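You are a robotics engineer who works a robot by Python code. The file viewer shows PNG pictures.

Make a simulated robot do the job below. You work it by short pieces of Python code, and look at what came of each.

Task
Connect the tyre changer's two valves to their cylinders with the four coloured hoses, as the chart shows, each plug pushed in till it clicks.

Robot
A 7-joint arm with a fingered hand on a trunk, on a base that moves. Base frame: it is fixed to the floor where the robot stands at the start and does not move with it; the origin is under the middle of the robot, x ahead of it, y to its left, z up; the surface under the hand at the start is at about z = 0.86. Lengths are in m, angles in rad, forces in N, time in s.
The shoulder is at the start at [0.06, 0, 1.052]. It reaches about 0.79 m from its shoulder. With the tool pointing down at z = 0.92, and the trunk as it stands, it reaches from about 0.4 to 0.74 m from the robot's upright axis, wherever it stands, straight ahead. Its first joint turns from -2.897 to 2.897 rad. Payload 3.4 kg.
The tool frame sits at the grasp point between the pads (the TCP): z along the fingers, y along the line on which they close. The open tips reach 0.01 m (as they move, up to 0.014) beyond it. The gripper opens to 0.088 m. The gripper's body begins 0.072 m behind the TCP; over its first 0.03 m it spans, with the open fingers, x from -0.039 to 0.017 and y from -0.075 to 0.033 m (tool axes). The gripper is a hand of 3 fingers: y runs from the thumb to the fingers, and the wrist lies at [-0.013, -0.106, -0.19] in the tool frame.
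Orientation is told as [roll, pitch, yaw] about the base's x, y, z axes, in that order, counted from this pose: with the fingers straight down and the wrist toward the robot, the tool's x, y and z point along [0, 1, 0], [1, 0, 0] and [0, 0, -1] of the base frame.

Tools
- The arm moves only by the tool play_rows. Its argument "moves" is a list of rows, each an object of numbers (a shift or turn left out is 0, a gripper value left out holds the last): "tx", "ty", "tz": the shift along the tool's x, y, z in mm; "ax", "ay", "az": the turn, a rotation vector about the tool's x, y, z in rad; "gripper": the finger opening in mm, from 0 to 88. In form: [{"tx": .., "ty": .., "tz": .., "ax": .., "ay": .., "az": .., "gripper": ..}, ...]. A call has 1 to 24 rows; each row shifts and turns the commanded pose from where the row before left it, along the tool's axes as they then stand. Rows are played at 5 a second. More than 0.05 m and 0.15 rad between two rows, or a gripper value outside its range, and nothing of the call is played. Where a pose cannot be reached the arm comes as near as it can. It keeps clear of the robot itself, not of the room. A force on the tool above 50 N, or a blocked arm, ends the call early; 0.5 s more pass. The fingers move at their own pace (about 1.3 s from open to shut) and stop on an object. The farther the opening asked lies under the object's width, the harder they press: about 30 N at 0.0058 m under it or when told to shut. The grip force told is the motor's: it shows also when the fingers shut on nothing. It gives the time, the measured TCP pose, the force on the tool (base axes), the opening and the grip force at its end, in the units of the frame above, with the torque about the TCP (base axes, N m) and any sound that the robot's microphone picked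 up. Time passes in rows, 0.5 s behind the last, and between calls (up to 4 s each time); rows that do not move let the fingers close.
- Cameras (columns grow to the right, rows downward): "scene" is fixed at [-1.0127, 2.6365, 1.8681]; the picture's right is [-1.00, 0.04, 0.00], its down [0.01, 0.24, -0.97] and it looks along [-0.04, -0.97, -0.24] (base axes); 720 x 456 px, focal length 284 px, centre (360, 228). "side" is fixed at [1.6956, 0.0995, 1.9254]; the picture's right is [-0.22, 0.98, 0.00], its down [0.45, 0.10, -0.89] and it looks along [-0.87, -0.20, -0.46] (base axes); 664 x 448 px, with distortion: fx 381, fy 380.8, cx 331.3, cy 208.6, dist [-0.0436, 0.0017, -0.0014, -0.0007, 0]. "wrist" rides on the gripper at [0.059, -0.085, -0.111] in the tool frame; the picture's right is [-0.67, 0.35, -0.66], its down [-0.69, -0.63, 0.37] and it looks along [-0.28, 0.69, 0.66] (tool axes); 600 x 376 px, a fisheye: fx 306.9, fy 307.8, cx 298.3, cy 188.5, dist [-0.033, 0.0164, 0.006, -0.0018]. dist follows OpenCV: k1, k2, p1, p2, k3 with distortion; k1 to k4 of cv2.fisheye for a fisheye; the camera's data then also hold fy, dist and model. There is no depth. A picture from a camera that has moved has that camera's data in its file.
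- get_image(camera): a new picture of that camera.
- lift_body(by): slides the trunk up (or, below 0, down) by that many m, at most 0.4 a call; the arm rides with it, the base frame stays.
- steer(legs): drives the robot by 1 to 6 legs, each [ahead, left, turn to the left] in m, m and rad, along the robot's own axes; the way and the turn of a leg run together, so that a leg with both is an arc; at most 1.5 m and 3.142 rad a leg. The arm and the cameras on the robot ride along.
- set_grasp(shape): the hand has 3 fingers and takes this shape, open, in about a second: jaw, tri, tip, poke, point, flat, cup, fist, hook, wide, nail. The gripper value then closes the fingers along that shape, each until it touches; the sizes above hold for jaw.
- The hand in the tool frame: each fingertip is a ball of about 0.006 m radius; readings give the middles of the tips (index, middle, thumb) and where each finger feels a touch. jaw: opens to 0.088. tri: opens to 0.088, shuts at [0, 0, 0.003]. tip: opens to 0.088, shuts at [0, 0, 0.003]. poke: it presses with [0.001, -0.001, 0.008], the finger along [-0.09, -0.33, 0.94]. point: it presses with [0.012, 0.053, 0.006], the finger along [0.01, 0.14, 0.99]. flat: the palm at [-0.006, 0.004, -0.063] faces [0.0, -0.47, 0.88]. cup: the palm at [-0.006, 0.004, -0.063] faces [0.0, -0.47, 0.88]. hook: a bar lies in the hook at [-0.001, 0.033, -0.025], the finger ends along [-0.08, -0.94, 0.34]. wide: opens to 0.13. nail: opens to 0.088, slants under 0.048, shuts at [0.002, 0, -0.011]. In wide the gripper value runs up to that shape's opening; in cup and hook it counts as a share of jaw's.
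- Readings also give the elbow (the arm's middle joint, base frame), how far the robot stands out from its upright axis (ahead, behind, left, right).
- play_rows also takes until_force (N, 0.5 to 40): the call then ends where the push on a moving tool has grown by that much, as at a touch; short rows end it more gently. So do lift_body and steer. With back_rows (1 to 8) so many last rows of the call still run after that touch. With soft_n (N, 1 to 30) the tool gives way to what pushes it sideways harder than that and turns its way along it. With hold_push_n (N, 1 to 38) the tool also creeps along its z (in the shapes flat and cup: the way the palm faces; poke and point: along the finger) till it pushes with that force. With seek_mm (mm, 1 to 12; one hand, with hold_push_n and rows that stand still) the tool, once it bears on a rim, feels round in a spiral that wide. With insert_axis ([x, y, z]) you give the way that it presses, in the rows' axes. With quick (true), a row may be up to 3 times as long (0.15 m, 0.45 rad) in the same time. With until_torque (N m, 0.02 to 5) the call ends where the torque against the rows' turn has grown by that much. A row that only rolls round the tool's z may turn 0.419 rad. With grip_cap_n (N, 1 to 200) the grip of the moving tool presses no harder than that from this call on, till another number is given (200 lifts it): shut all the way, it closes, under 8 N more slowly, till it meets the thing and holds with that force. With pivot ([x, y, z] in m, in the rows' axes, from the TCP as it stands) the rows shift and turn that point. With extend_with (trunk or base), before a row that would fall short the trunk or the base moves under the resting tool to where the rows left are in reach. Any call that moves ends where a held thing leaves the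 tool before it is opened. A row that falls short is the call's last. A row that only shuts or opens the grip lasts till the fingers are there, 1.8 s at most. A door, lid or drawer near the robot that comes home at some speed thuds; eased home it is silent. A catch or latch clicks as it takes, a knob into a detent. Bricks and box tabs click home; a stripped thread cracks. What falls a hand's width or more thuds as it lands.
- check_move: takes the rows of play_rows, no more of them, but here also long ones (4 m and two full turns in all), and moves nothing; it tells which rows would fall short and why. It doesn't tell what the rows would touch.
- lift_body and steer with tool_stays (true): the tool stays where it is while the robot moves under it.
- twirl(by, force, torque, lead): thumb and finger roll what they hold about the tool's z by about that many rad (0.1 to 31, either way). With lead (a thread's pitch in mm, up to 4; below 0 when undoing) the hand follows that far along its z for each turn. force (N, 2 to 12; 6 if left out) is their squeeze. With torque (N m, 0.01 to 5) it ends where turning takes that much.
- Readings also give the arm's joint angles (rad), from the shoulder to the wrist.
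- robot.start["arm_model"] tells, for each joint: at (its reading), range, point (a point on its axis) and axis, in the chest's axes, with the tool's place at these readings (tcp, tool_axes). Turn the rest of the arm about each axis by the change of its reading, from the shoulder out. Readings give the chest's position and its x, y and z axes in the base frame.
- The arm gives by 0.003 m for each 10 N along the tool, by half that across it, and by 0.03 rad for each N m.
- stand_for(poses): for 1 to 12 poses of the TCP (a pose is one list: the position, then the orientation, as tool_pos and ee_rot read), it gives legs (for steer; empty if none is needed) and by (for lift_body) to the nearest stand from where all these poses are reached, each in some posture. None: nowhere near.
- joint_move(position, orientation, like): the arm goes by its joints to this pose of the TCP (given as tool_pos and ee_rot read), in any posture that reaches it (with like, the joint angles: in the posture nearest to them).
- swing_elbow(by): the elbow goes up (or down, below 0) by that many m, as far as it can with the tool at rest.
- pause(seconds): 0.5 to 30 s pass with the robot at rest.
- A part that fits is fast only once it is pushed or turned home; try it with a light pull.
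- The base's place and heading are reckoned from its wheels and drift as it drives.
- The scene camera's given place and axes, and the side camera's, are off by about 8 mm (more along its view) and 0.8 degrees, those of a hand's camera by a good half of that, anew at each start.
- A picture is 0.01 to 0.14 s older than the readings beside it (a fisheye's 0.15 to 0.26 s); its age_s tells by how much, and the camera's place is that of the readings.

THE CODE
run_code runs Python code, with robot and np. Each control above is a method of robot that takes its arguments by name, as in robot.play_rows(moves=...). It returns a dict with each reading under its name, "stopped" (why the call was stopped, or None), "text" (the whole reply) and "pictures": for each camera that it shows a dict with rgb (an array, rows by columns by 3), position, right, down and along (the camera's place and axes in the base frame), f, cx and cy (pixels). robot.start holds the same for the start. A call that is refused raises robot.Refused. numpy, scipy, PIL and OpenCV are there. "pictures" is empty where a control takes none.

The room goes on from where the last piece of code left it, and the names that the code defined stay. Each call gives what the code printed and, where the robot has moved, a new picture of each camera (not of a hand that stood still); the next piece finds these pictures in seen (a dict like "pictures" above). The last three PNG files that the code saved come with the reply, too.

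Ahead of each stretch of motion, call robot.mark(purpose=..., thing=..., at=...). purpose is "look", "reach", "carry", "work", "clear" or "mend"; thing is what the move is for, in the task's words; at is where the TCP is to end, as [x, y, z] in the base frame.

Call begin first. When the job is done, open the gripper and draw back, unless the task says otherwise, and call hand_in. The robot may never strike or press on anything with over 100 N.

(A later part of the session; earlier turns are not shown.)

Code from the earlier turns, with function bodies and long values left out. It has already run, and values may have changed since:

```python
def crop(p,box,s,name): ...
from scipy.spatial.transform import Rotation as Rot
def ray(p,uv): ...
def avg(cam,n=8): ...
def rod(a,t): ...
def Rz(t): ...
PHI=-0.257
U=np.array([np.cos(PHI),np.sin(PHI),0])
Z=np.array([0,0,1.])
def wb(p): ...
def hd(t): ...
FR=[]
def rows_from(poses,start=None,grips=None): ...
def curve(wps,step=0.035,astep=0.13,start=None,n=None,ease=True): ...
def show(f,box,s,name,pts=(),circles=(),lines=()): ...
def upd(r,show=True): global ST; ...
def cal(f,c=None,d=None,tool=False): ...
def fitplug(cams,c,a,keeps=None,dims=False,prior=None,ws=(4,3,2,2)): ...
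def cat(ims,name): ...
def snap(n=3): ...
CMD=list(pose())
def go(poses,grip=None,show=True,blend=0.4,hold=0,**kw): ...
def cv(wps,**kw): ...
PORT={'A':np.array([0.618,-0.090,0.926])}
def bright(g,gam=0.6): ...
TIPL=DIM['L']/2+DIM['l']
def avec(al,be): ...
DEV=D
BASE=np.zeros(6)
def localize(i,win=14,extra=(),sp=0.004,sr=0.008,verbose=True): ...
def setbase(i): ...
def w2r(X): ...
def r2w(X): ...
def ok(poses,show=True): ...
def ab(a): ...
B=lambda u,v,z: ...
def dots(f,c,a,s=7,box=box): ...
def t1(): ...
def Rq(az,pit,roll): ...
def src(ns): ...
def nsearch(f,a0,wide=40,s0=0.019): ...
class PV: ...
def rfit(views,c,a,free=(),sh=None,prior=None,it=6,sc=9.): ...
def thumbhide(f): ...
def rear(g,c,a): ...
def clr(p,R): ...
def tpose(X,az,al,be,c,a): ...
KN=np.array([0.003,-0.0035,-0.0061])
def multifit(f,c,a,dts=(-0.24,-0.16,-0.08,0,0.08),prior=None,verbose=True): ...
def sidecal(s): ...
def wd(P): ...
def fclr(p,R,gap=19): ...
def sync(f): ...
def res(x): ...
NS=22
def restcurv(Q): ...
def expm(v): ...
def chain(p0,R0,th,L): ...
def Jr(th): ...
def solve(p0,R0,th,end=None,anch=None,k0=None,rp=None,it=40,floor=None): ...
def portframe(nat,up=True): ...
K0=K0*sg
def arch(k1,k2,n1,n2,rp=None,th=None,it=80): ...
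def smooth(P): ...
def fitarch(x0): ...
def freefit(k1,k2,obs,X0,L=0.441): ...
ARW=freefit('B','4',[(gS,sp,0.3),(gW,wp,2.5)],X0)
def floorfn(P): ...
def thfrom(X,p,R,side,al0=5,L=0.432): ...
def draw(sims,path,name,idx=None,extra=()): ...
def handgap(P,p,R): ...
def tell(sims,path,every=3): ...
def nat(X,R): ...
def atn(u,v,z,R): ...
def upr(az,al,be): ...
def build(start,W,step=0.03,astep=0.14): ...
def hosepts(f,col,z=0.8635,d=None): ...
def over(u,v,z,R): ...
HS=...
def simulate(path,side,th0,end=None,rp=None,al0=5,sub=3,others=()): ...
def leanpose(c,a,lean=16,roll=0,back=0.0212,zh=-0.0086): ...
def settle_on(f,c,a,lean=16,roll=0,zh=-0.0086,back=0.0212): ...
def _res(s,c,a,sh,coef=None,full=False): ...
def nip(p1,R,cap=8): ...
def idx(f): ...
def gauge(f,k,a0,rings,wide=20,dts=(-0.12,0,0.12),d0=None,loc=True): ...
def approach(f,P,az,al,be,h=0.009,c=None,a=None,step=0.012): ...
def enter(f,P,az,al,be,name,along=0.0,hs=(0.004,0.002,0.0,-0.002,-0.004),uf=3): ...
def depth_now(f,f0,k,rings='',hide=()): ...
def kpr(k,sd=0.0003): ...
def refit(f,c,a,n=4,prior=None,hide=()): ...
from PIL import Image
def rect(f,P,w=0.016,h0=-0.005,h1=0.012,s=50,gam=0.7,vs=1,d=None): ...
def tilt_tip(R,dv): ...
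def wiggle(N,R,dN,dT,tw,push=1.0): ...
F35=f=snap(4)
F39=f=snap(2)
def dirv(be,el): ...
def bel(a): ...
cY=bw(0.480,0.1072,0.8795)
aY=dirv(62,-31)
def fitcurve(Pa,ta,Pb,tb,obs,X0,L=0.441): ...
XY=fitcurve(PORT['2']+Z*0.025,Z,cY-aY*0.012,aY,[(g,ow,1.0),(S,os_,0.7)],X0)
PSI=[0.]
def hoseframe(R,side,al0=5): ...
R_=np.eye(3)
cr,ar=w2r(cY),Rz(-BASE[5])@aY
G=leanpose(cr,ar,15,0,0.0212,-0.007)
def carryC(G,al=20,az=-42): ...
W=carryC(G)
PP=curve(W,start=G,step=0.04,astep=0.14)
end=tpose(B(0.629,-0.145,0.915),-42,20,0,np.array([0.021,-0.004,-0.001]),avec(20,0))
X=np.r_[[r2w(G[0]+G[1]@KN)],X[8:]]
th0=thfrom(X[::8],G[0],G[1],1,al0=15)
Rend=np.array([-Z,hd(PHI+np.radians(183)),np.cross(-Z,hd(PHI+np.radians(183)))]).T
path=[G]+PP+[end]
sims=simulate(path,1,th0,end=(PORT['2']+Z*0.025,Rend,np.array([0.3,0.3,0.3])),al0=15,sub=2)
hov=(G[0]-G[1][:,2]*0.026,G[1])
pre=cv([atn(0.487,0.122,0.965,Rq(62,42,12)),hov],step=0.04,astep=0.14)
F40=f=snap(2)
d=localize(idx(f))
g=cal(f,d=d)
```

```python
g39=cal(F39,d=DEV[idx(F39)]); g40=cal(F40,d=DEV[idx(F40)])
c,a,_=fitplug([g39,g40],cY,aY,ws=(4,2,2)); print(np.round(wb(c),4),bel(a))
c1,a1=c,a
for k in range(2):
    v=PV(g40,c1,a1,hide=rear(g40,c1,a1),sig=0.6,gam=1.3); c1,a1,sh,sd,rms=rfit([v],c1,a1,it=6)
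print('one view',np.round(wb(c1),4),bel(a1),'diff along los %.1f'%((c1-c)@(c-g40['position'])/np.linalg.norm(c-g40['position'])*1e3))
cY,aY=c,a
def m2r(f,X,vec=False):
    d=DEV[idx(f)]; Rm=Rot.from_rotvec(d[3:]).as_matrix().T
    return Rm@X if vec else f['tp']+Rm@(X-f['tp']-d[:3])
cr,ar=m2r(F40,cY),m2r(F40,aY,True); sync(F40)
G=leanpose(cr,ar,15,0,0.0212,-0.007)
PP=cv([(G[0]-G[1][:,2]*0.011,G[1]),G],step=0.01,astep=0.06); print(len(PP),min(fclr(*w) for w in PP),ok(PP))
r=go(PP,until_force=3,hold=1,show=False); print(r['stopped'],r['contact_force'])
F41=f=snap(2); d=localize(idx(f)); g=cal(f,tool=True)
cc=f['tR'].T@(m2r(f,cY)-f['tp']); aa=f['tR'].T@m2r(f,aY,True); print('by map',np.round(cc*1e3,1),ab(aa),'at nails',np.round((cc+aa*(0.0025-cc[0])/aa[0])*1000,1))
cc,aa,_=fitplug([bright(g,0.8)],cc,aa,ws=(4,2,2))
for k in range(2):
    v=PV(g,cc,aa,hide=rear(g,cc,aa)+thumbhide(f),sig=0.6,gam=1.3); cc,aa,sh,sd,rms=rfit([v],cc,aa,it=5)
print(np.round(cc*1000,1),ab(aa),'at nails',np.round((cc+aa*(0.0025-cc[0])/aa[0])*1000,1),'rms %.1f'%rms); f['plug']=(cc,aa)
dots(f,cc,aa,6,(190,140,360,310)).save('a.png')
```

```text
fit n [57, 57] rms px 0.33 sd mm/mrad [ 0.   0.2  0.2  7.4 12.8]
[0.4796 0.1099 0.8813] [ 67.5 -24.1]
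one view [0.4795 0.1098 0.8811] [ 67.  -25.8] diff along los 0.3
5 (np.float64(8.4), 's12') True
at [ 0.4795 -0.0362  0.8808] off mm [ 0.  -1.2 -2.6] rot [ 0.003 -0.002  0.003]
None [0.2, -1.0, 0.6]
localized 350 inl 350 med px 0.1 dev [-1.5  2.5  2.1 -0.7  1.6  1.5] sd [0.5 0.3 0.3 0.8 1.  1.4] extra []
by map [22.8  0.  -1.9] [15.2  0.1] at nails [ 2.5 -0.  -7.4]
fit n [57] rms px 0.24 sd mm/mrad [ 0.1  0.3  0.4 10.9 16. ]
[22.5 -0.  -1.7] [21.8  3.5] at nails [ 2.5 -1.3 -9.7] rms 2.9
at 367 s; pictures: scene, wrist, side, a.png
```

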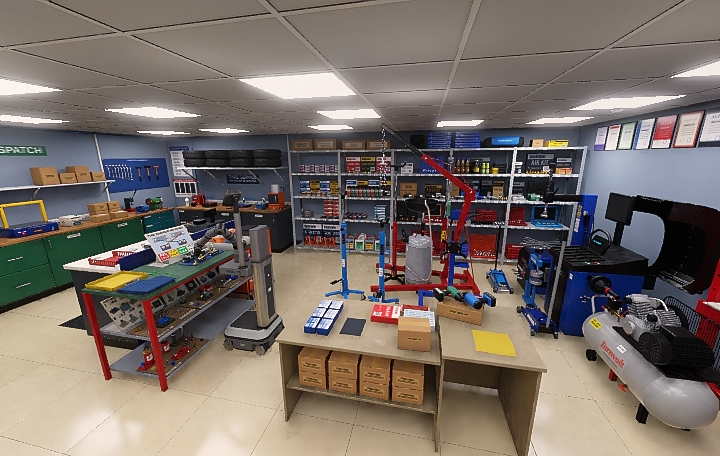

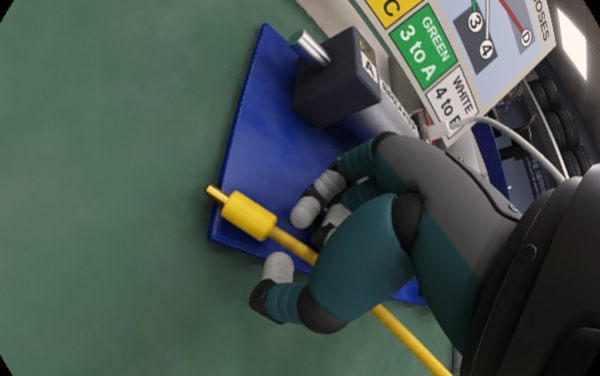

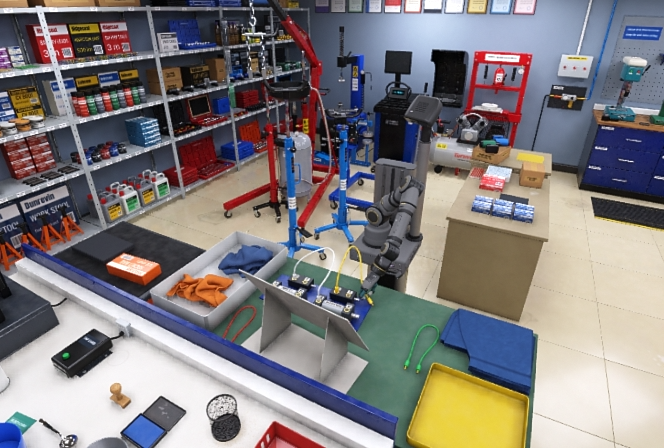

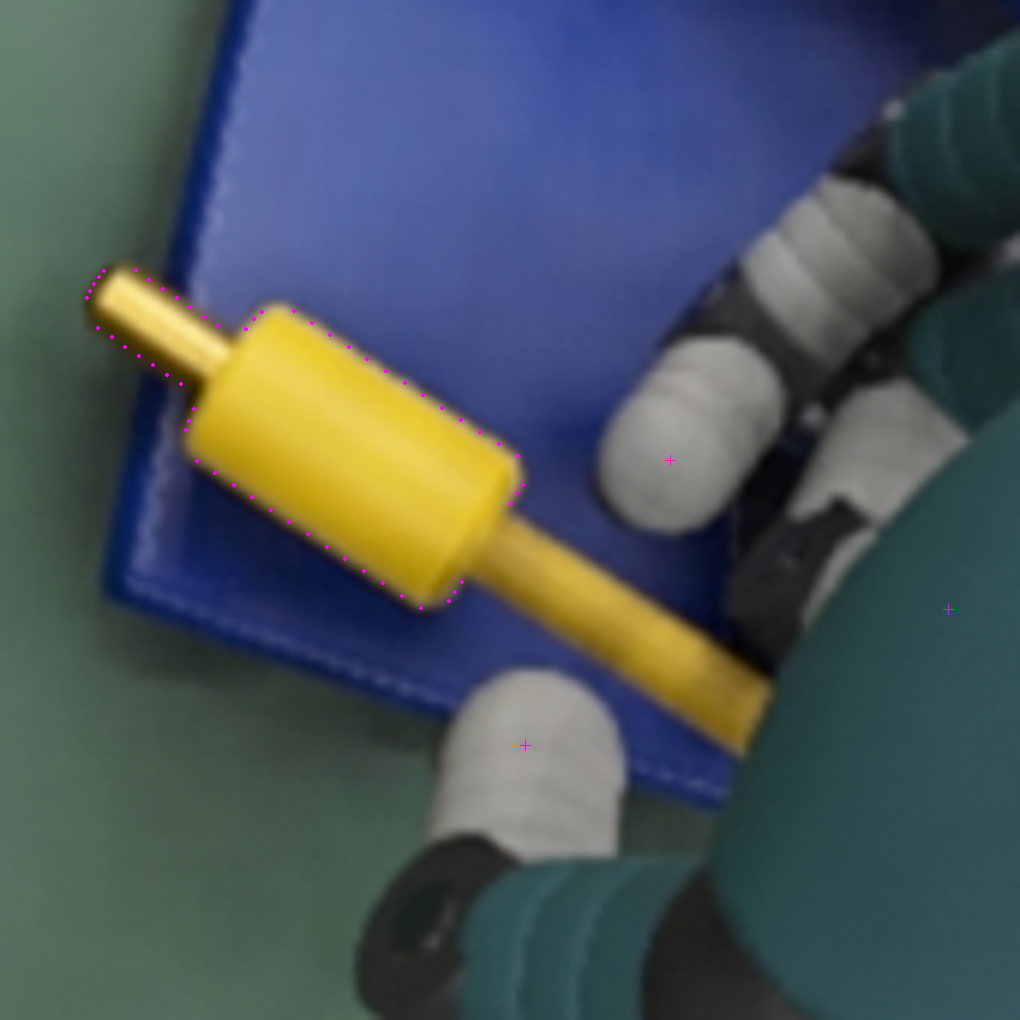

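```python
g41=cal(F41,d=DEV[idx(F41)])
c,a,_=fitplug([g39,g40,g41],cY,aY,ws=(3,2,2)); print(np.round(wb(c),4),bel(a))
f=F41; cc=f['tR'].T@(m2r(f,c)-f['tp']); aa=f['tR'].T@m2r(f,a,True); k=cc+aa*(0.0025-cc[0])/aa[0]; print(np.round(cc*1e3,1),ab(aa),np.round(k*1e3,1))
sync(F41); p,R=CMD
p1=p+R@np.array([0.0004,-0.0,min(0,k[2]+0.0072)])
F42=nip(p1,R); F42=f=snap(3); g=cal(f,tool=True)
cc,aa=nsearch(f,avec(16,0),18); cc,aa=multifit(f,cc,aa,(-0.12,0,0.12))
d=localize(idx(f)); print(np.round(cc*1e3,1),ab(aa),'world',np.round(wb(f['tp']+d[:3]+f['tR']@cc),4),'tip',np.round(wb(f['tp']+d[:3]+f['tR']@(cc+aa*TIPL)),4),'was',np.round(wb(c+a*TIPL),4))
dots(f,cc,aa,6,(190,140,360,310)).save('a.png')
```

```text
fit n [57, 57, 57] rms px 0.31 sd mm/mrad [0.  0.1 0.1 5.9 9.6]
[0.4797 0.1096 0.8809] [ 64.6 -29.2]
[22.6  0.2 -1.4] [20.3  2.7] [ 2.5 -0.8 -8.9]
at [ 0.4793 -0.0353  0.884 ] off mm [-0.6  0.4  1.6] rot [-0.     0.001 -0.001]
gap 0.0 grip 2.1 [[0.0041, 0.0049, -0.0086], [-0.0076, -0.0028, -0.0387], [0.0021, -0.0091, -0.0104]]
search [ 26.  -10.   22.5   0.    0. ] 36.9
   -0.12 k [ -3.7 -10.4] [ 20.1 -15. ] cost 0.1807 tip [ 46.8 -16.2   5.7]
   0 k [-3.4 -9.9] [ 18.6 -16. ] cost 0.1679 tip [ 47.  -16.7   4.9]
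   0.12 k [-3.  -9.1] [ 15.8 -17.7] cost 0.1627 tip [ 47.3 -17.7   3.4]
localized 353 inl 353 med px 0.11 dev [-1.5  2.1  0.2 -0.1  1.4  2.3] sd [0.5 0.3 0.3 0.8 1.  1.4] extra []
[ 24.3 -10.1  -3.1] [ 15.8 -17.7] world [0.4707 0.1159 0.8833] tip [0.4719 0.1388 0.8734] was [0.489  0.1293 0.8687]
at 369 s; pictures: scene, wrist, side, a.png
```

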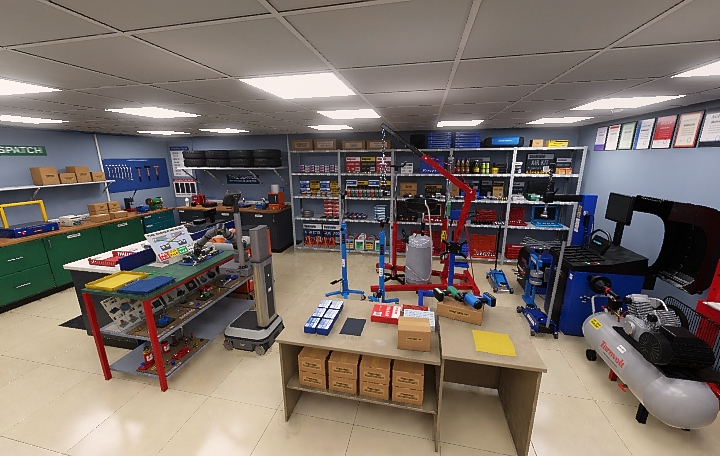

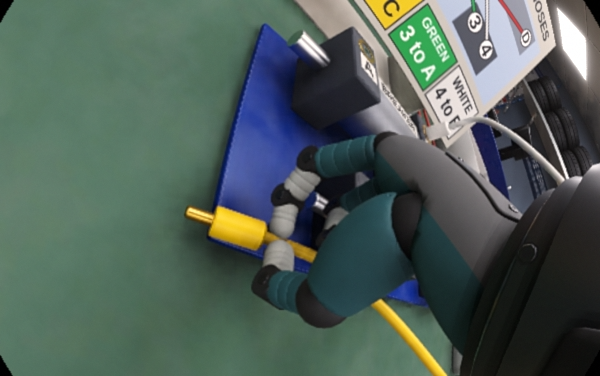

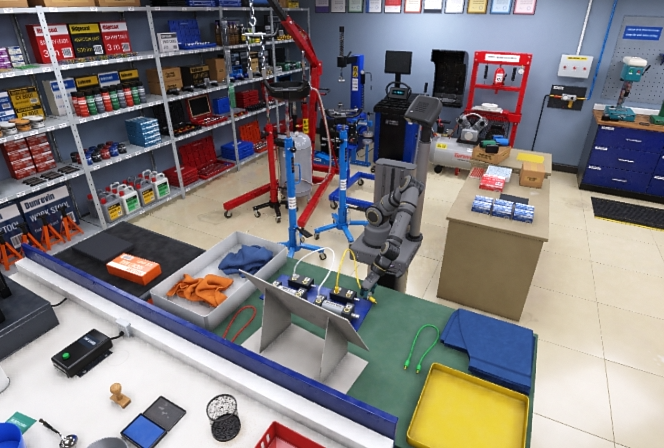

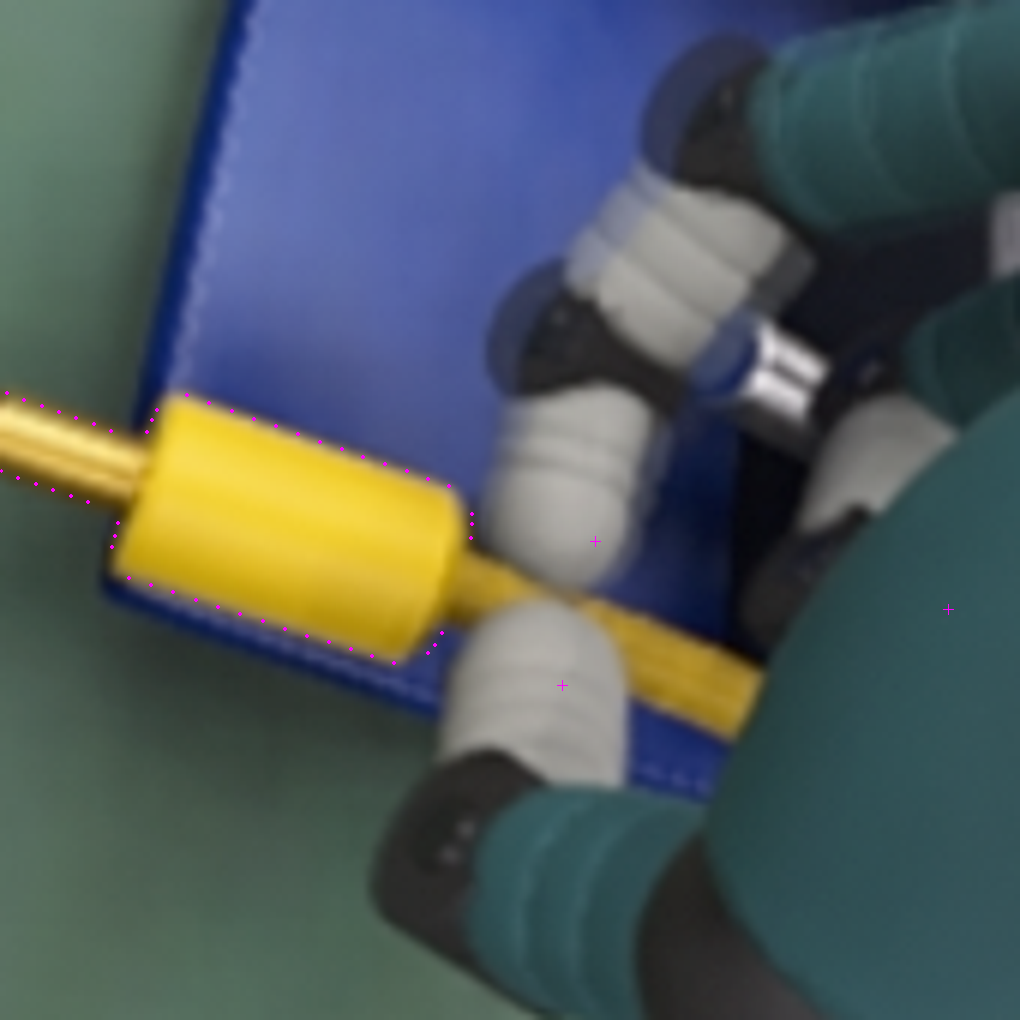

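```python
r=upd(robot.pause(seconds=0.5),False); print({k:r.get(k) for k in ('finger_gap','grasp_force','fingertips','touch','contact_force','mean force')})
F43=f=snap(3); g=cal(f,tool=True)
cc,aa=multifit(f,cc,aa,(-0.12,0,0.12))
d=localize(idx(f)); print(np.round(cc*1e3,1),ab(aa))
cat([dots(f,cc,aa,5,(170,120,360,310)),show(bright(cal(F35,tool=True),0.6),(170,120,360,310),5,None,pts=F35['st']['fingertips'])],'a.png')
```

```text
{'finger_gap': 0.0, 'grasp_force': 7.8, 'fingertips': [[0.0092, 0.0026, -0.0093], [-0.007, -0.0013, -0.0494], [0.0036, -0.0097, -0.0107]], 'touch': None, 'contact_force': [0.3, 0.6, -0.9], 'mean force': [-0.22, -0.02, 0.43]}
   -0.12 k [-3. -9.] [ 16.  -17.9] cost 0.2155 tip [ 47.4 -17.9   3.7]
   0 k [-2.8 -8.7] [ 15.3 -18.3] cost 0.2158 tip [ 47.3 -18.    3.4]
   0.12 k [-2.7 -8.5] [ 15.2 -18.4] cost 0.2152 tip [ 47.3 -18.    3.5]
localized 353 inl 353 med px 0.11 dev [-1.4  2.2  0.1 -0.1  1.4  2.2] sd [0.5 0.3 0.3 0.8 1.  1.4] extra []
[ 24.4 -10.1  -2.7] [ 15.2 -18.4]
at 370 s; pictures: scene, wrist, side, a.png
```

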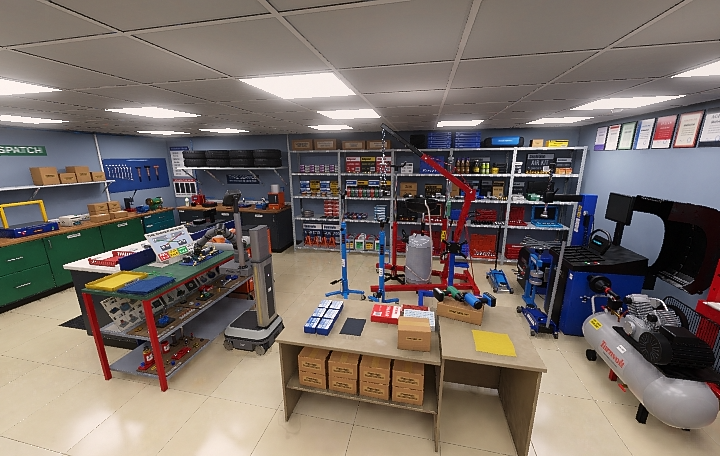

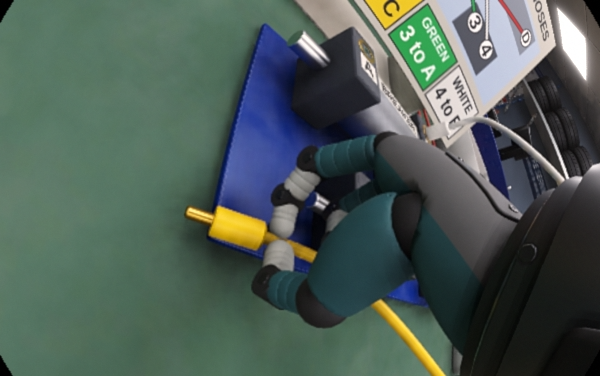

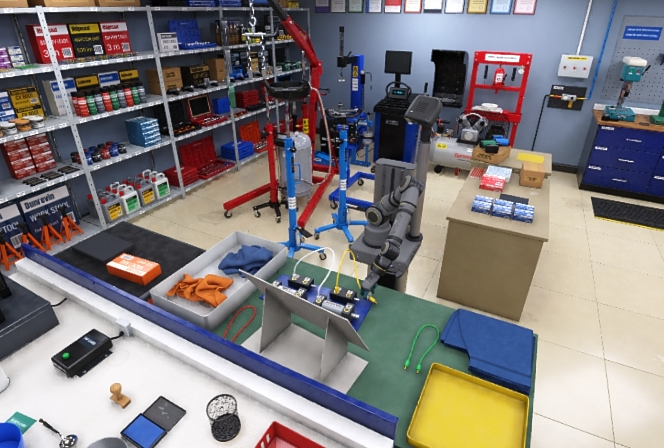

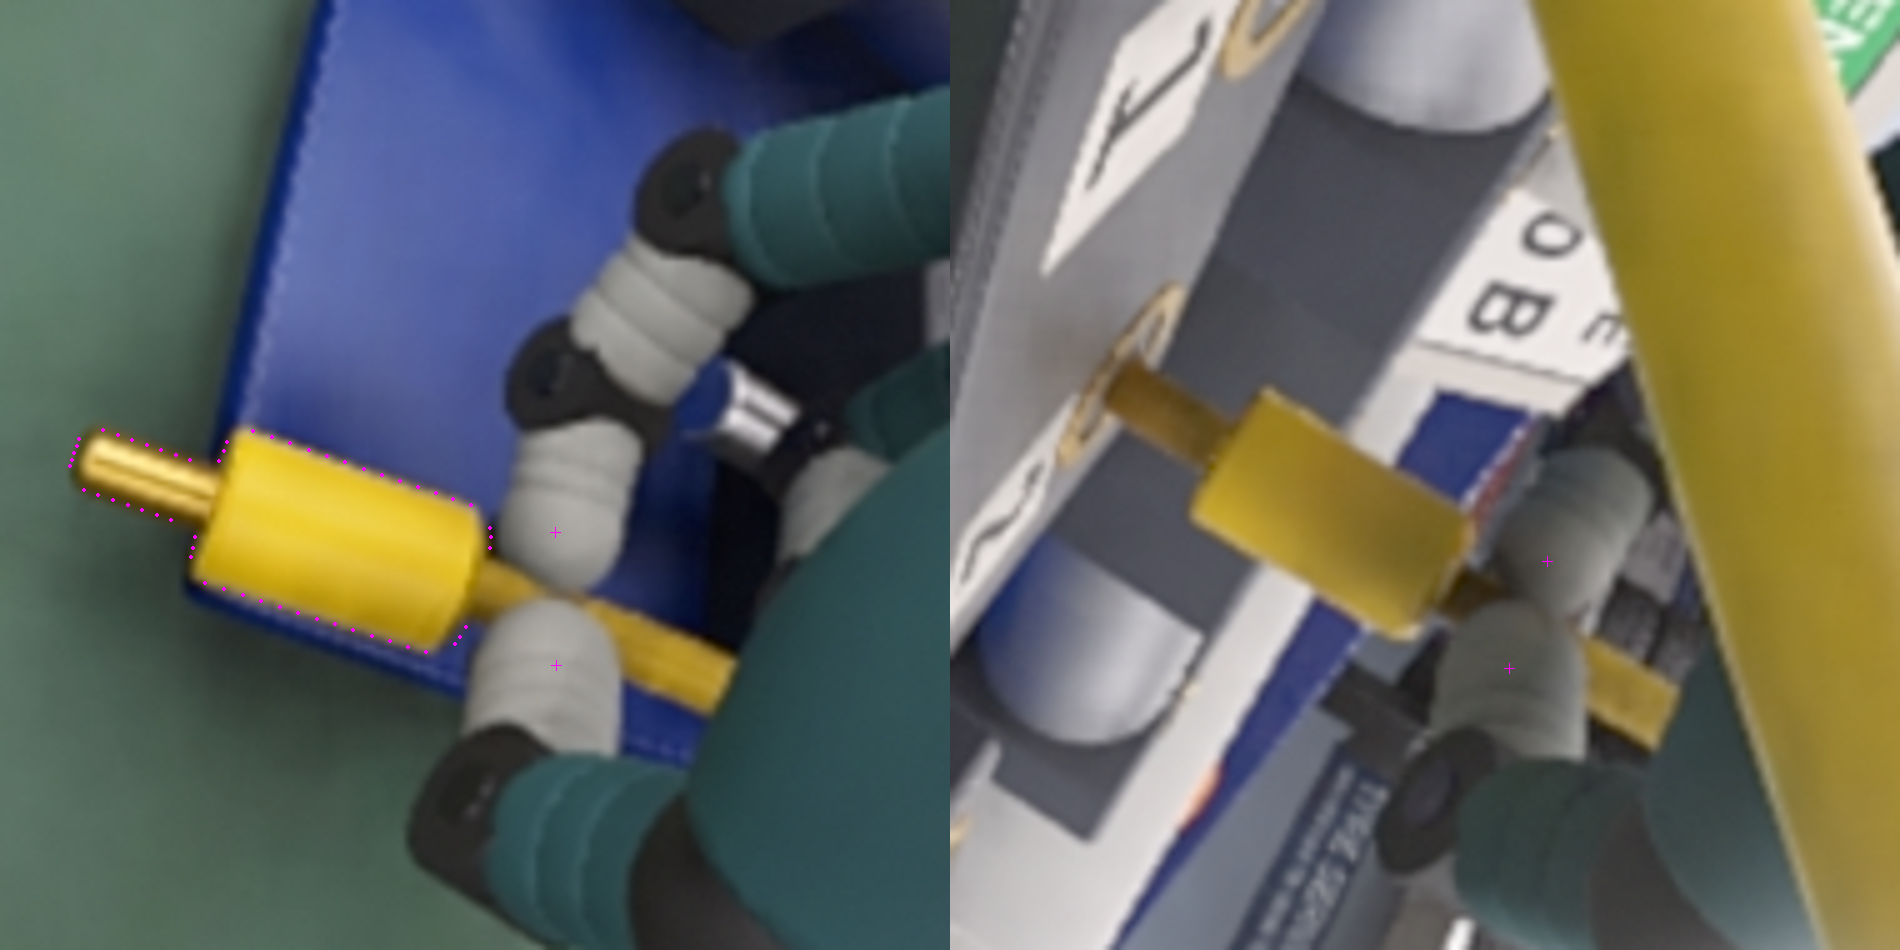

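```python
last=None
for i,q in enumerate(FR):
    st=q.get('st',{})
    if 'fingertips' in st and st.get('finger_gap',1)<0.006 and len(st['fingertips'])==3:
        t=np.round(np.array(st['fingertips'])*1e3,1); key=tuple(t.ravel())
        if key!=last: print(i,st['time_s'],'gap',st['finger_gap'],'F',st['grasp_force'],t[0],t[2],'mid',t[1][2],(np.round(q['plug'][0]*1e3,1),ab(q['plug'][1])) if 'plug' in q else '')
        last=key
```

```text
14 29.3 gap 0.0 F 7.5 [1.2 5.2 4. ] [-0.6 -6.5  2.9] mid -40.1 
23 51.3 gap 0.0 F 20.9 [  3.5   0.6 -11.9] [  2.9  -6.7 -11.2] mid -50.5 
25 55.4 gap 0.0 F 19.6 [  3.8   2.1 -11.2] [  4.   -5.5 -10.5] mid -50.5 
26 59.6 gap 0.0 F 29.4 [  3.8   2.2 -10.8] [  4.5  -5.4 -11.2] mid -50.5 
36 101.4 gap 0.0 F 10.2 [ 6.3 -0.8  2.9] [-1.4  0.9  1.8] mid 3.2 
46 133.7 gap 0.0002 F 11.4 [5.5 5.7 4.4] [ 0.  -4.2  3.2] mid 4.6 
49 150.1 gap 0.0 F 1.3 [5.6 2.8 2.5] [ 0.2 -8.   4.1] mid 4.9 
50 154.2 gap 0.0 F 9.6 [ 5.1 -0.9  2.2] [-0.7 -3.3  2.6] mid 2.7 
57 182.5 gap 0.0 F 3.2 [5.1 4.9 3.2] [-0.2 -5.1  3.5] mid 2.8 
59 183.0 gap 0.0 F 8.6 [5.2 3.5 4.7] [-1.6 -2.   2.4] mid 2.9 
65 201.5 gap 0.0001 F 13.0 [6.  0.6 3.1] [-1.2 -0.2  2.3] mid 3.4 
66 209.0 gap 0.0001 F 10.7 [ 8.  -2.8  1.9] [0.2 4.6 2.8] mid 2.7 
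79 236.8 gap 0.0005 F 5.4 [  3.1   5.1 -10.3] [  2.2  -9.4 -11.8] mid -47.4 
80 240.2 gap 0.0001 F 5.8 [  3.1   5.1 -10.3] [  1.8  -9.  -11. ] mid -49.3 
85 253.8 gap 0.0 F 4.6 [ 5.5  5.  -9.3] [  3.4 -10.1 -10.8] mid -44.1 
87 256.6 gap 0.0 F 4.9 [ 3.4  5.3 -8.6] [  2.5  -8.4 -10.7] mid -46.1 
88 259.9 gap 0.0 F 3.5 [ 3.4  5.3 -8.6] [  1.8 -10.2  -9.2] mid -46.1 (array([ 20.6,   1.5, -12.1]), array([-18.8,  16.1]))
89 264.2 gap 0.0 F 3.9 [ 3.4  5.3 -8.6] [  1.7  -9.2 -10.8] mid -46.3 (array([19.9,  5.1, -8.2]), array([-12. ,  22.8]))
91 267.8 gap 0.0 F 4.5 [ 3.4  5.3 -8.6] [ 1.4 -9.3 -9.9] mid -47.3 (array([ 19.8,   2.4, -10.6]), array([-17.4,  18.5]))
92 269.3 gap 0.0 F 7.8 [ 4.7  5.2 -9.1] [  2.8  -9.5 -10.4] mid -49.3 
94 273.2 gap 0.0 F 7.6 [ 4.7  5.2 -9.1] [  3.4  -9.5 -11.6] mid -49.3 (array([20.8,  2. , -5.5]), array([-0.5, 20. ]))
95 274.3 gap 0.0 F 8.0 [ 5.   6.1 -7.8] [  3.3  -9.3 -11.4] mid -49.3 (array([20.2,  3.7, -4.3]), array([-5.1, 15.9]))
98 284.3 gap 0.0004 F 8.2 [ 7.2  5.3 -8.9] [  2.9 -10.3 -10.7] mid -43.2 (array([ 23.5,  -6.6, -10.1]), array([ -2.3, -10.4]))
99 286.8 gap 0.0 F 8.4 [ 6.1  4.5 -9.2] [  2.9 -10.3 -10.7] mid -48.9 (array([ 22.9,  -8.3, -10.5]), array([ -6.8, -17.3]))
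100 303.2 gap 0.0001 F 8.0 [ 2.   4.8 -8.9] [  2.7  -9.3 -11.8] mid -48.9 (array([20.5, -6. , -2.3]), array([25.3, -9.3]))
102 306.5 gap 0.0004 F 7.9 [  3.7   4.7 -10.1] [  2.7  -9.3 -11.8] mid -48.9 (array([20.3, -5.1, -0.6]), array([ 24.1, -10.4]))
103 308.4 gap 0.0009 F 8.6 [  3.7   4.7 -10.1] [  0.6  -9.1 -11.5] mid -48.9 
104 309.8 gap 0.0 F 7.8 [  4.3   4.9 -10.3] [  2.1 -10.  -10.4] mid -48.9 
107 322.4 gap 0.0 F 6.2 [ 2.9  5.4 -9.8] [  2.3  -9.8 -11.7] mid -49.4 
110 330.5 gap 0.0001 F 8.0 [  3.2   3.7 -10.3] [  2.6 -10.  -11.6] mid -44.6 (array([21.9, -4.8, -3.3]), array([15.5, -3.2]))
111 332.0 gap 0.0001 F 8.4 [  3.2   3.7 -10.3] [  2.6 -10.  -11.6] mid -49.0 (array([21.9, -4.4, -2.7]), array([12.6, -5.3]))
112 336.9 gap 0.0001 F 8.5 [  3.2   3.7 -10.3] [  3.4 -10.  -11.1] mid -49.0 (array([21.6, -3.9, -2.1]), array([12.8, -4. ]))
115 343.8 gap 0.0001 F 7.8 [ 4.3  3.7 -9.5] [  3.4 -10.  -11.1] mid -49.0 (array([20. , -3.3, -1.6]), array([12.1, -5. ]))
116 344.6 gap 0.0001 F 8.0 [ 4.   5.4 -8.2] [  3.4 -10.  -11.1] mid -49.0 (array([22.5, -4.1, -2.5]), array([13., -3.]))
121 351.1 gap 0.0001 F 8.2 [ 3.9  3.4 -9.4] [  3.4 -10.  -11.1] mid -49.0 (array([20.5, -2.5, -0.1]), array([18.1,  0. ]))
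124 357.6 gap 0.0001 F 7.9 [ 4.2  4.5 -9.8] [  1.5 -10.  -11.5] mid -49.0 
125 359.8 gap 0.0001 F 8.0 [ 5.2  4.6 -8.6] [  2.7 -10.  -11.1] mid -49.0 
129 368.3 gap 0.0 F 2.1 [ 4.1  4.9 -8.6] [  2.1  -9.1 -10.4] mid -38.7 
131 369.9 gap 0.0 F 7.8 [ 9.2  2.6 -9.3] [  3.6  -9.7 -10.7] mid -49.4 (array([ 24.4, -10.1,  -2.7]), array([ 15.2, -18.4]))
at 370 s; pictures: none, as the robot has not moved
```

```python
p,R=CMD
r=go([(p,R)]*2,grip=0,grip_cap_n=5,hold=1,blend=0,show=False); print(r['finger_gap'],r['grasp_force'],r['fingertips'])
F44=f=snap(3)
cc,aa=nsearch(f,avec(16,-8),15); cc,aa=multifit(f,cc,aa,(0,0.12))
print(np.round(cc*1e3,1),ab(aa))
dots(f,cc,aa,5,(170,120,360,310)).save('a.png')
```

```text
at [ 0.4793 -0.0352  0.8839] off mm [-0.6  0.5  1.5] rot [-0.     0.001 -0.001]
0.0 5.3 [[0.0058, 0.0043, -0.0089], [-0.007, -0.0013, -0.0494], [0.0024, -0.0107, -0.0104]]
search [28.  -4.  21.5  0.   0.5] 37.5
   0 k [-3.6 -8.9] [21.9 -8.7] cost 0.1763 tip [ 45.8 -10.7   8.3]
   0.12 k [-3.6 -8.7] [21.8 -8.7] cost 0.1784 tip [ 45.8 -10.6   8.4]
[22.8 -6.9 -0.9] [21.9 -8.7]
at 371 s; pictures: scene, wrist, side, a.png
```

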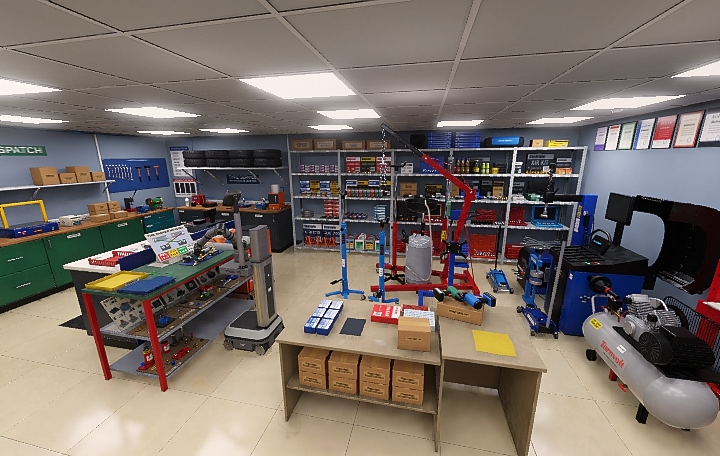

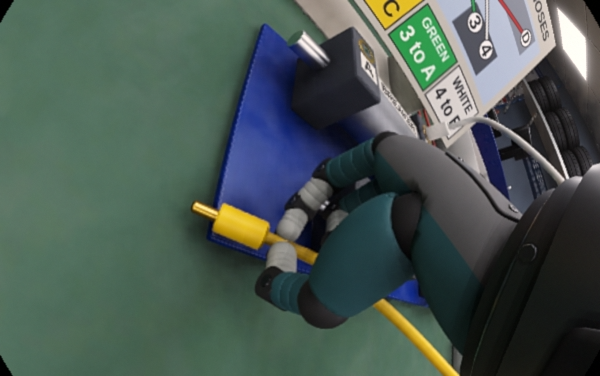

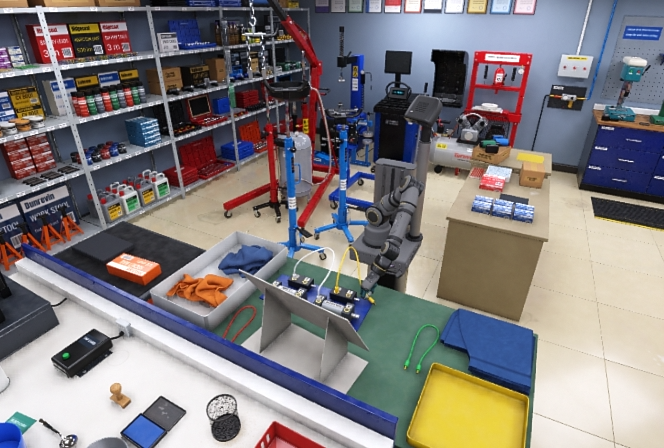

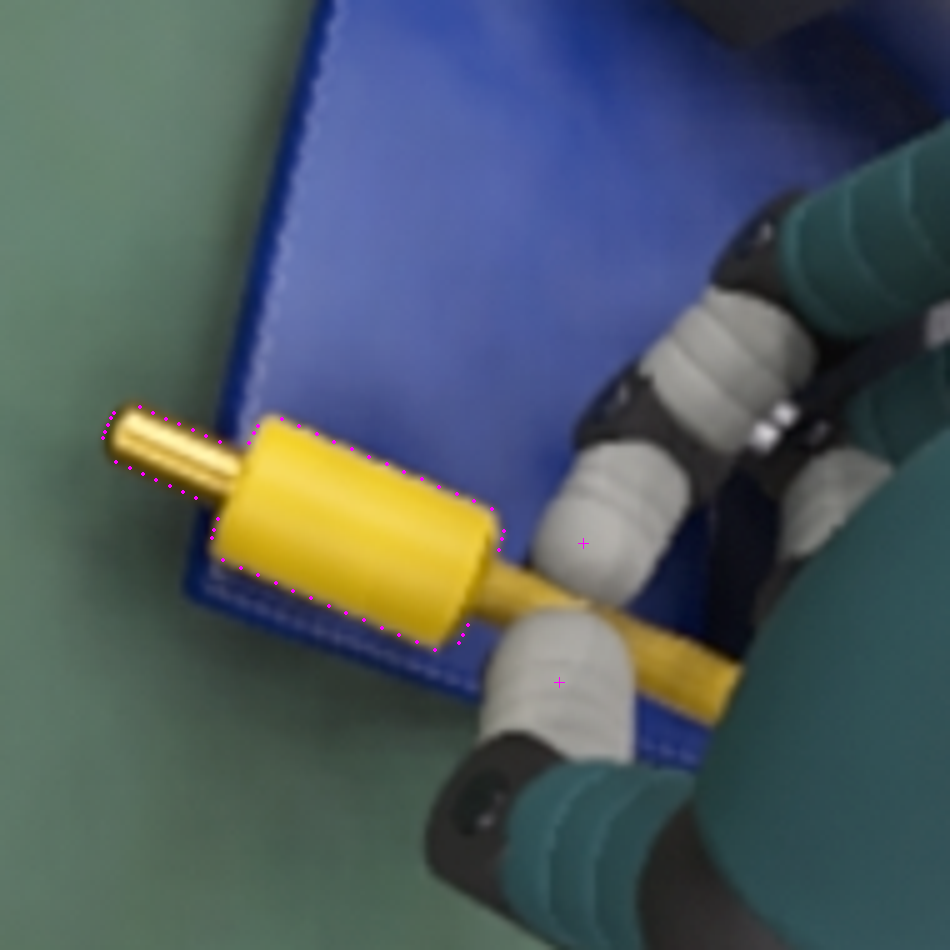

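```python
sync(F44); G=tuple(CMD); setbase(idx(F43))
W=[(G[0]+Z*0.022-U*0.006,G[1]),atn(0.445,0.095,0.98,Rq(62,46,12)),atn(0.417,0.035,1.045,upr(-102,20,0)),atn(0.415,-0.07,1.088,upr(-95,22,0)),atn(0.47,-0.152,1.10,upr(-80,26,-2)),atn(0.575,-0.165,1.085,upr(-56,27,-4))]
PP=cv(W,step=0.036,astep=0.13); print(len(PP),ok(PP),min(wd(PP)),min(handgap(ARW[::10],*w) for w in PP))
robot.mark(purpose='carry',thing='yellow hose to port C',at=[float(x) for x in end[0]])
r=go(PP,hold=1,until_force=None) if False else go(PP,hold=1)
F45=f=snap(2); s=avg('side'); crop(s,(280,210,410,320),9,'b.png')
Image.fromarray(bright(f,0.7)['rgb']).resize((1500,940),Image.LANCZOS).save('a.png')
```

```text
20 True 307 (11, 'cam')
time_s: 375.9
contact_force: [-1.5, 0.0, -0.3]
moment: [-0.01, -0.03, -0.01]
finger_gap: 0.0
grasp_force: 5.1
fingertips: [[0.0052, 0.0051, -0.0086], [-0.007, -0.0013, -0.0494], [0.0025, -0.011, -0.0107]]
joint angles: [2.065, -0.909, 1.477, 2.018, -0.927, -0.609, 0.478]
elbow: [0.2153, 0.0823, 1.2174]
at [ 0.5185 -0.3132  1.0858] off mm [-1.9  0.2  0.7] rot [ 0.005 -0.001 -0.003]
at 376 s; pictures: scene, wrist, side, b.png, a.png
```

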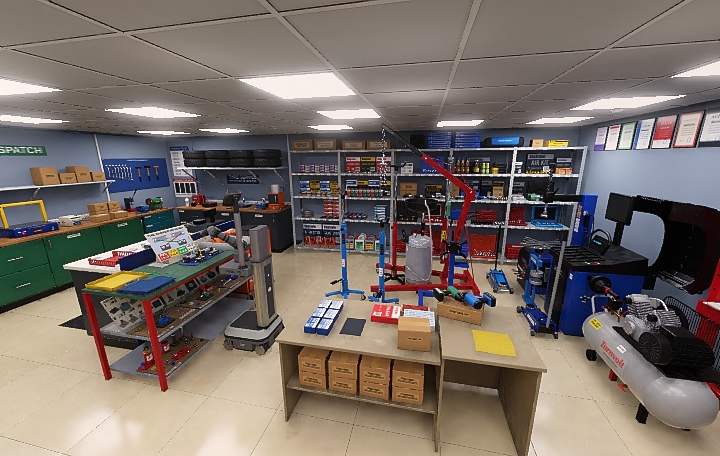

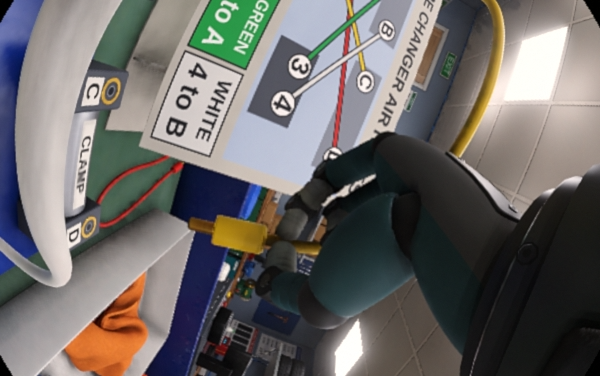

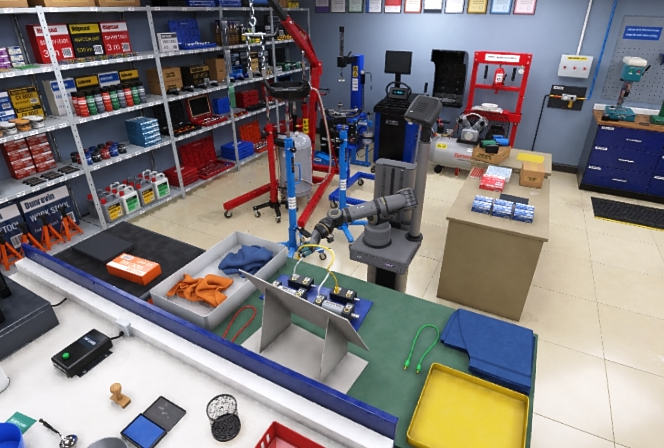

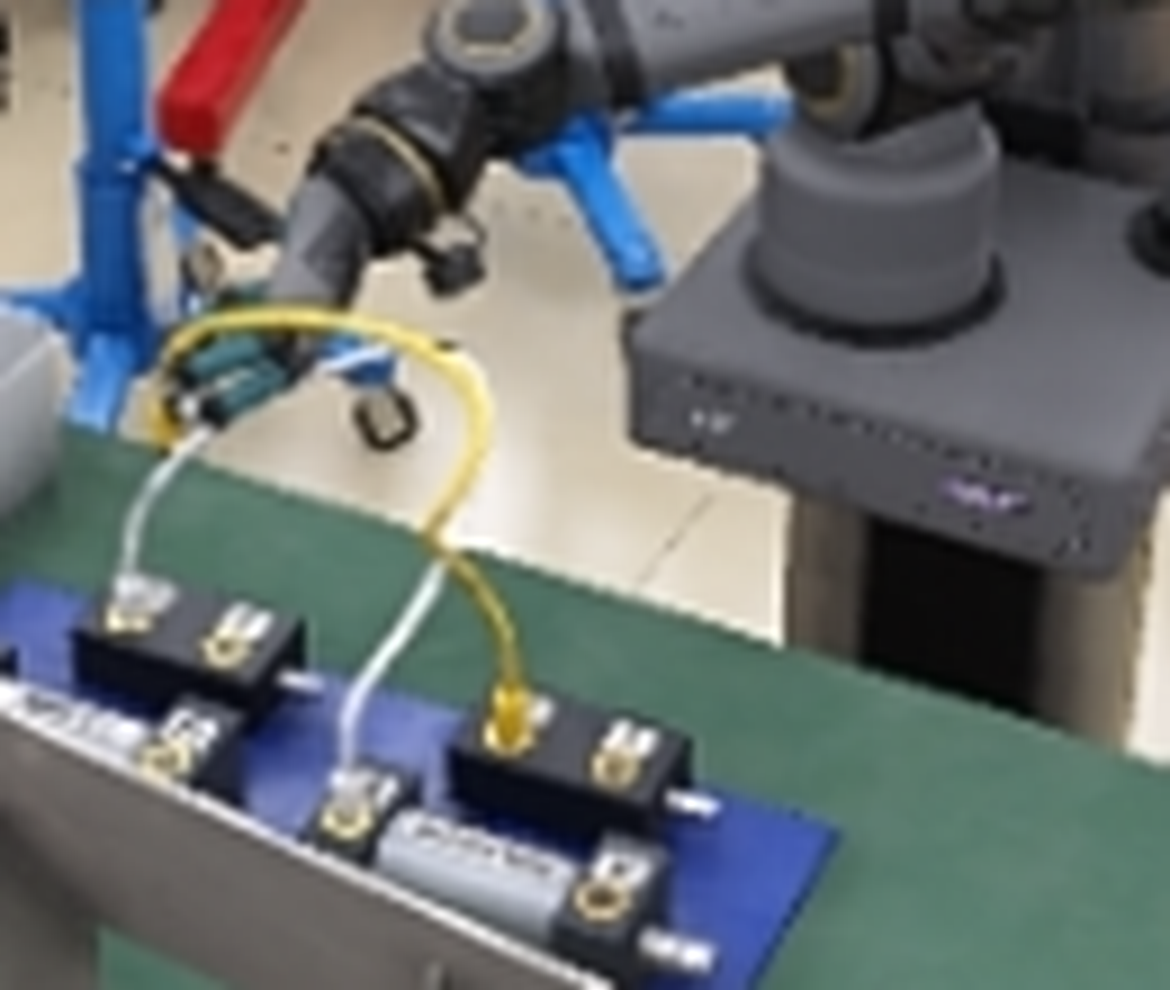

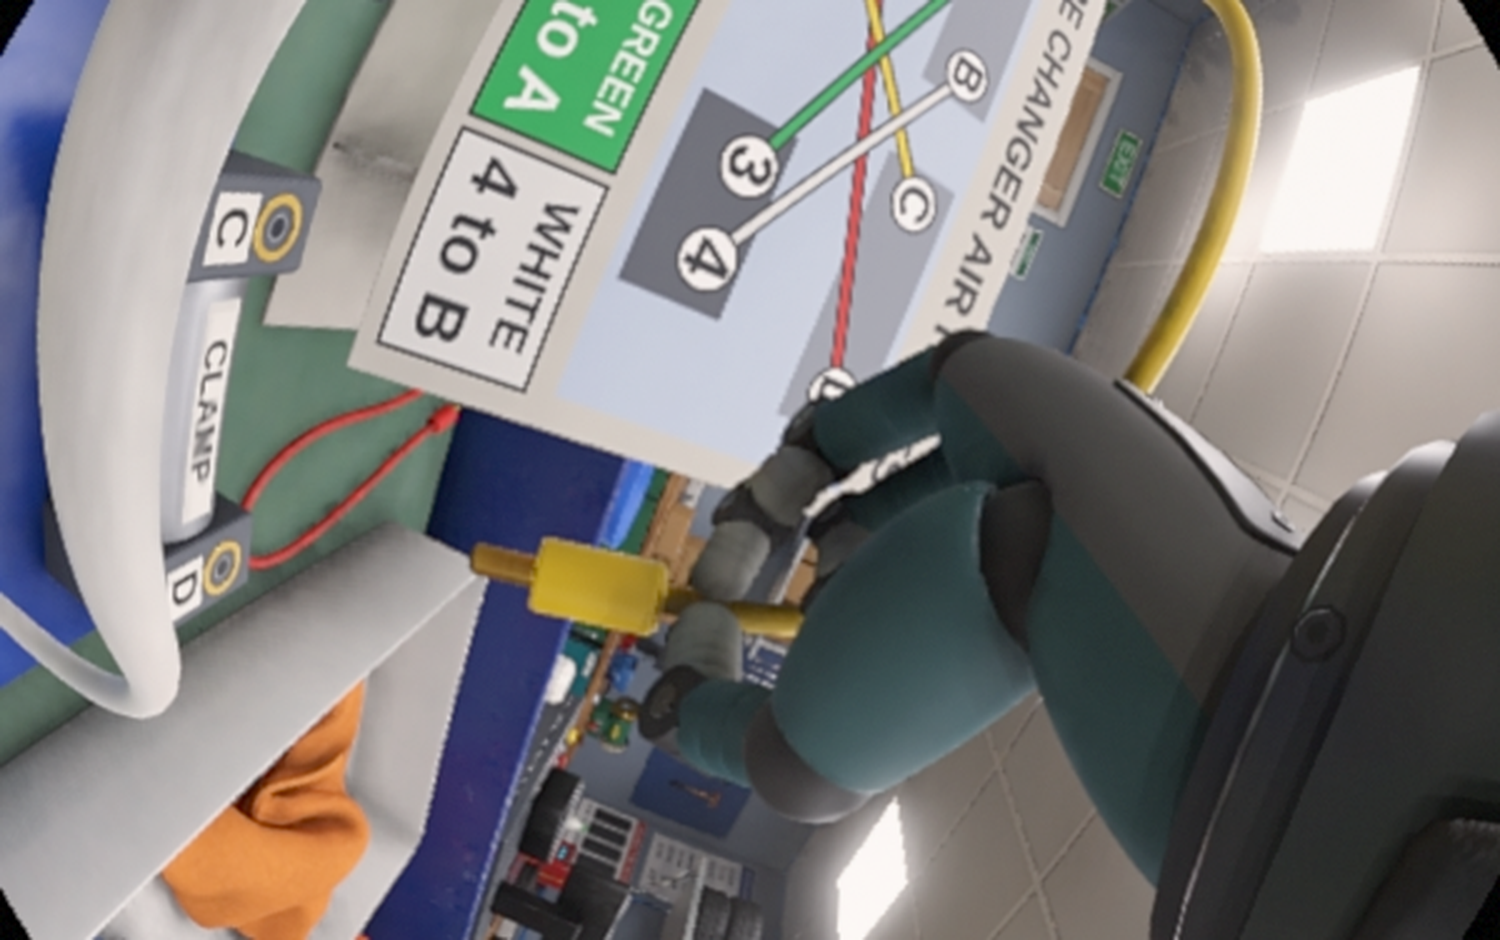

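```python
f=F45; cc,aa=nsearch(f,avec(22,-14),21); cc,aa=multifit(f,cc,aa,(-0.12,0,0.12)); print(np.round(cc*1e3,1),ab(aa))
d=localize(idx(f)); g=cal(f,d=d); print('cam',np.round(wb(g['position']),3))
dots(f,cc,aa,5,(170,120,360,310)).save('a.png')
for uv,w in (((92,0),62),((50,110),56),((45,200),46),((58,270),28)):
    print(np.round(wb(g['position']+ray(g,np.array(uv,float))*307*0.006/w*1.1),3))
S=sidecal(s)
im=show(S,(280,210,410,320),9,None,lines=[ARW[::4]]); im.save('b.png')
```

```text
search [ 28. -17.  21.   0.   0.] 34.6
   -0.12 k [-3.7 -9.4] [ 30.5 -15.6] cost 0.1972 tip [ 41.6 -16.2  13.3]
   0 k [-3.4 -8.7] [ 29.8 -16. ] cost 0.1970 tip [ 41.6 -16.2  13.3]
   0.12 k [-3.4 -8.9] [ 29.2 -16.5] cost 0.1978 tip [ 41.8 -16.6  12.8]
[20.7 -9.3  1.4] [ 29.8 -16. ]
localized 279 inl 274 med px 0.2 dev [-2.   1.2  0.4 -2.7  3.7  0.5] sd [0.2 0.5 0.3 1.2 1.3 2. ] extra []
cam [ 0.441 -0.104  1.082]
[ 0.463 -0.101  1.057]
[ 0.464 -0.113  1.055]
[ 0.466 -0.125  1.053]
[ 0.479 -0.151  1.042]
at 376 s; pictures: a.png, b.png
```

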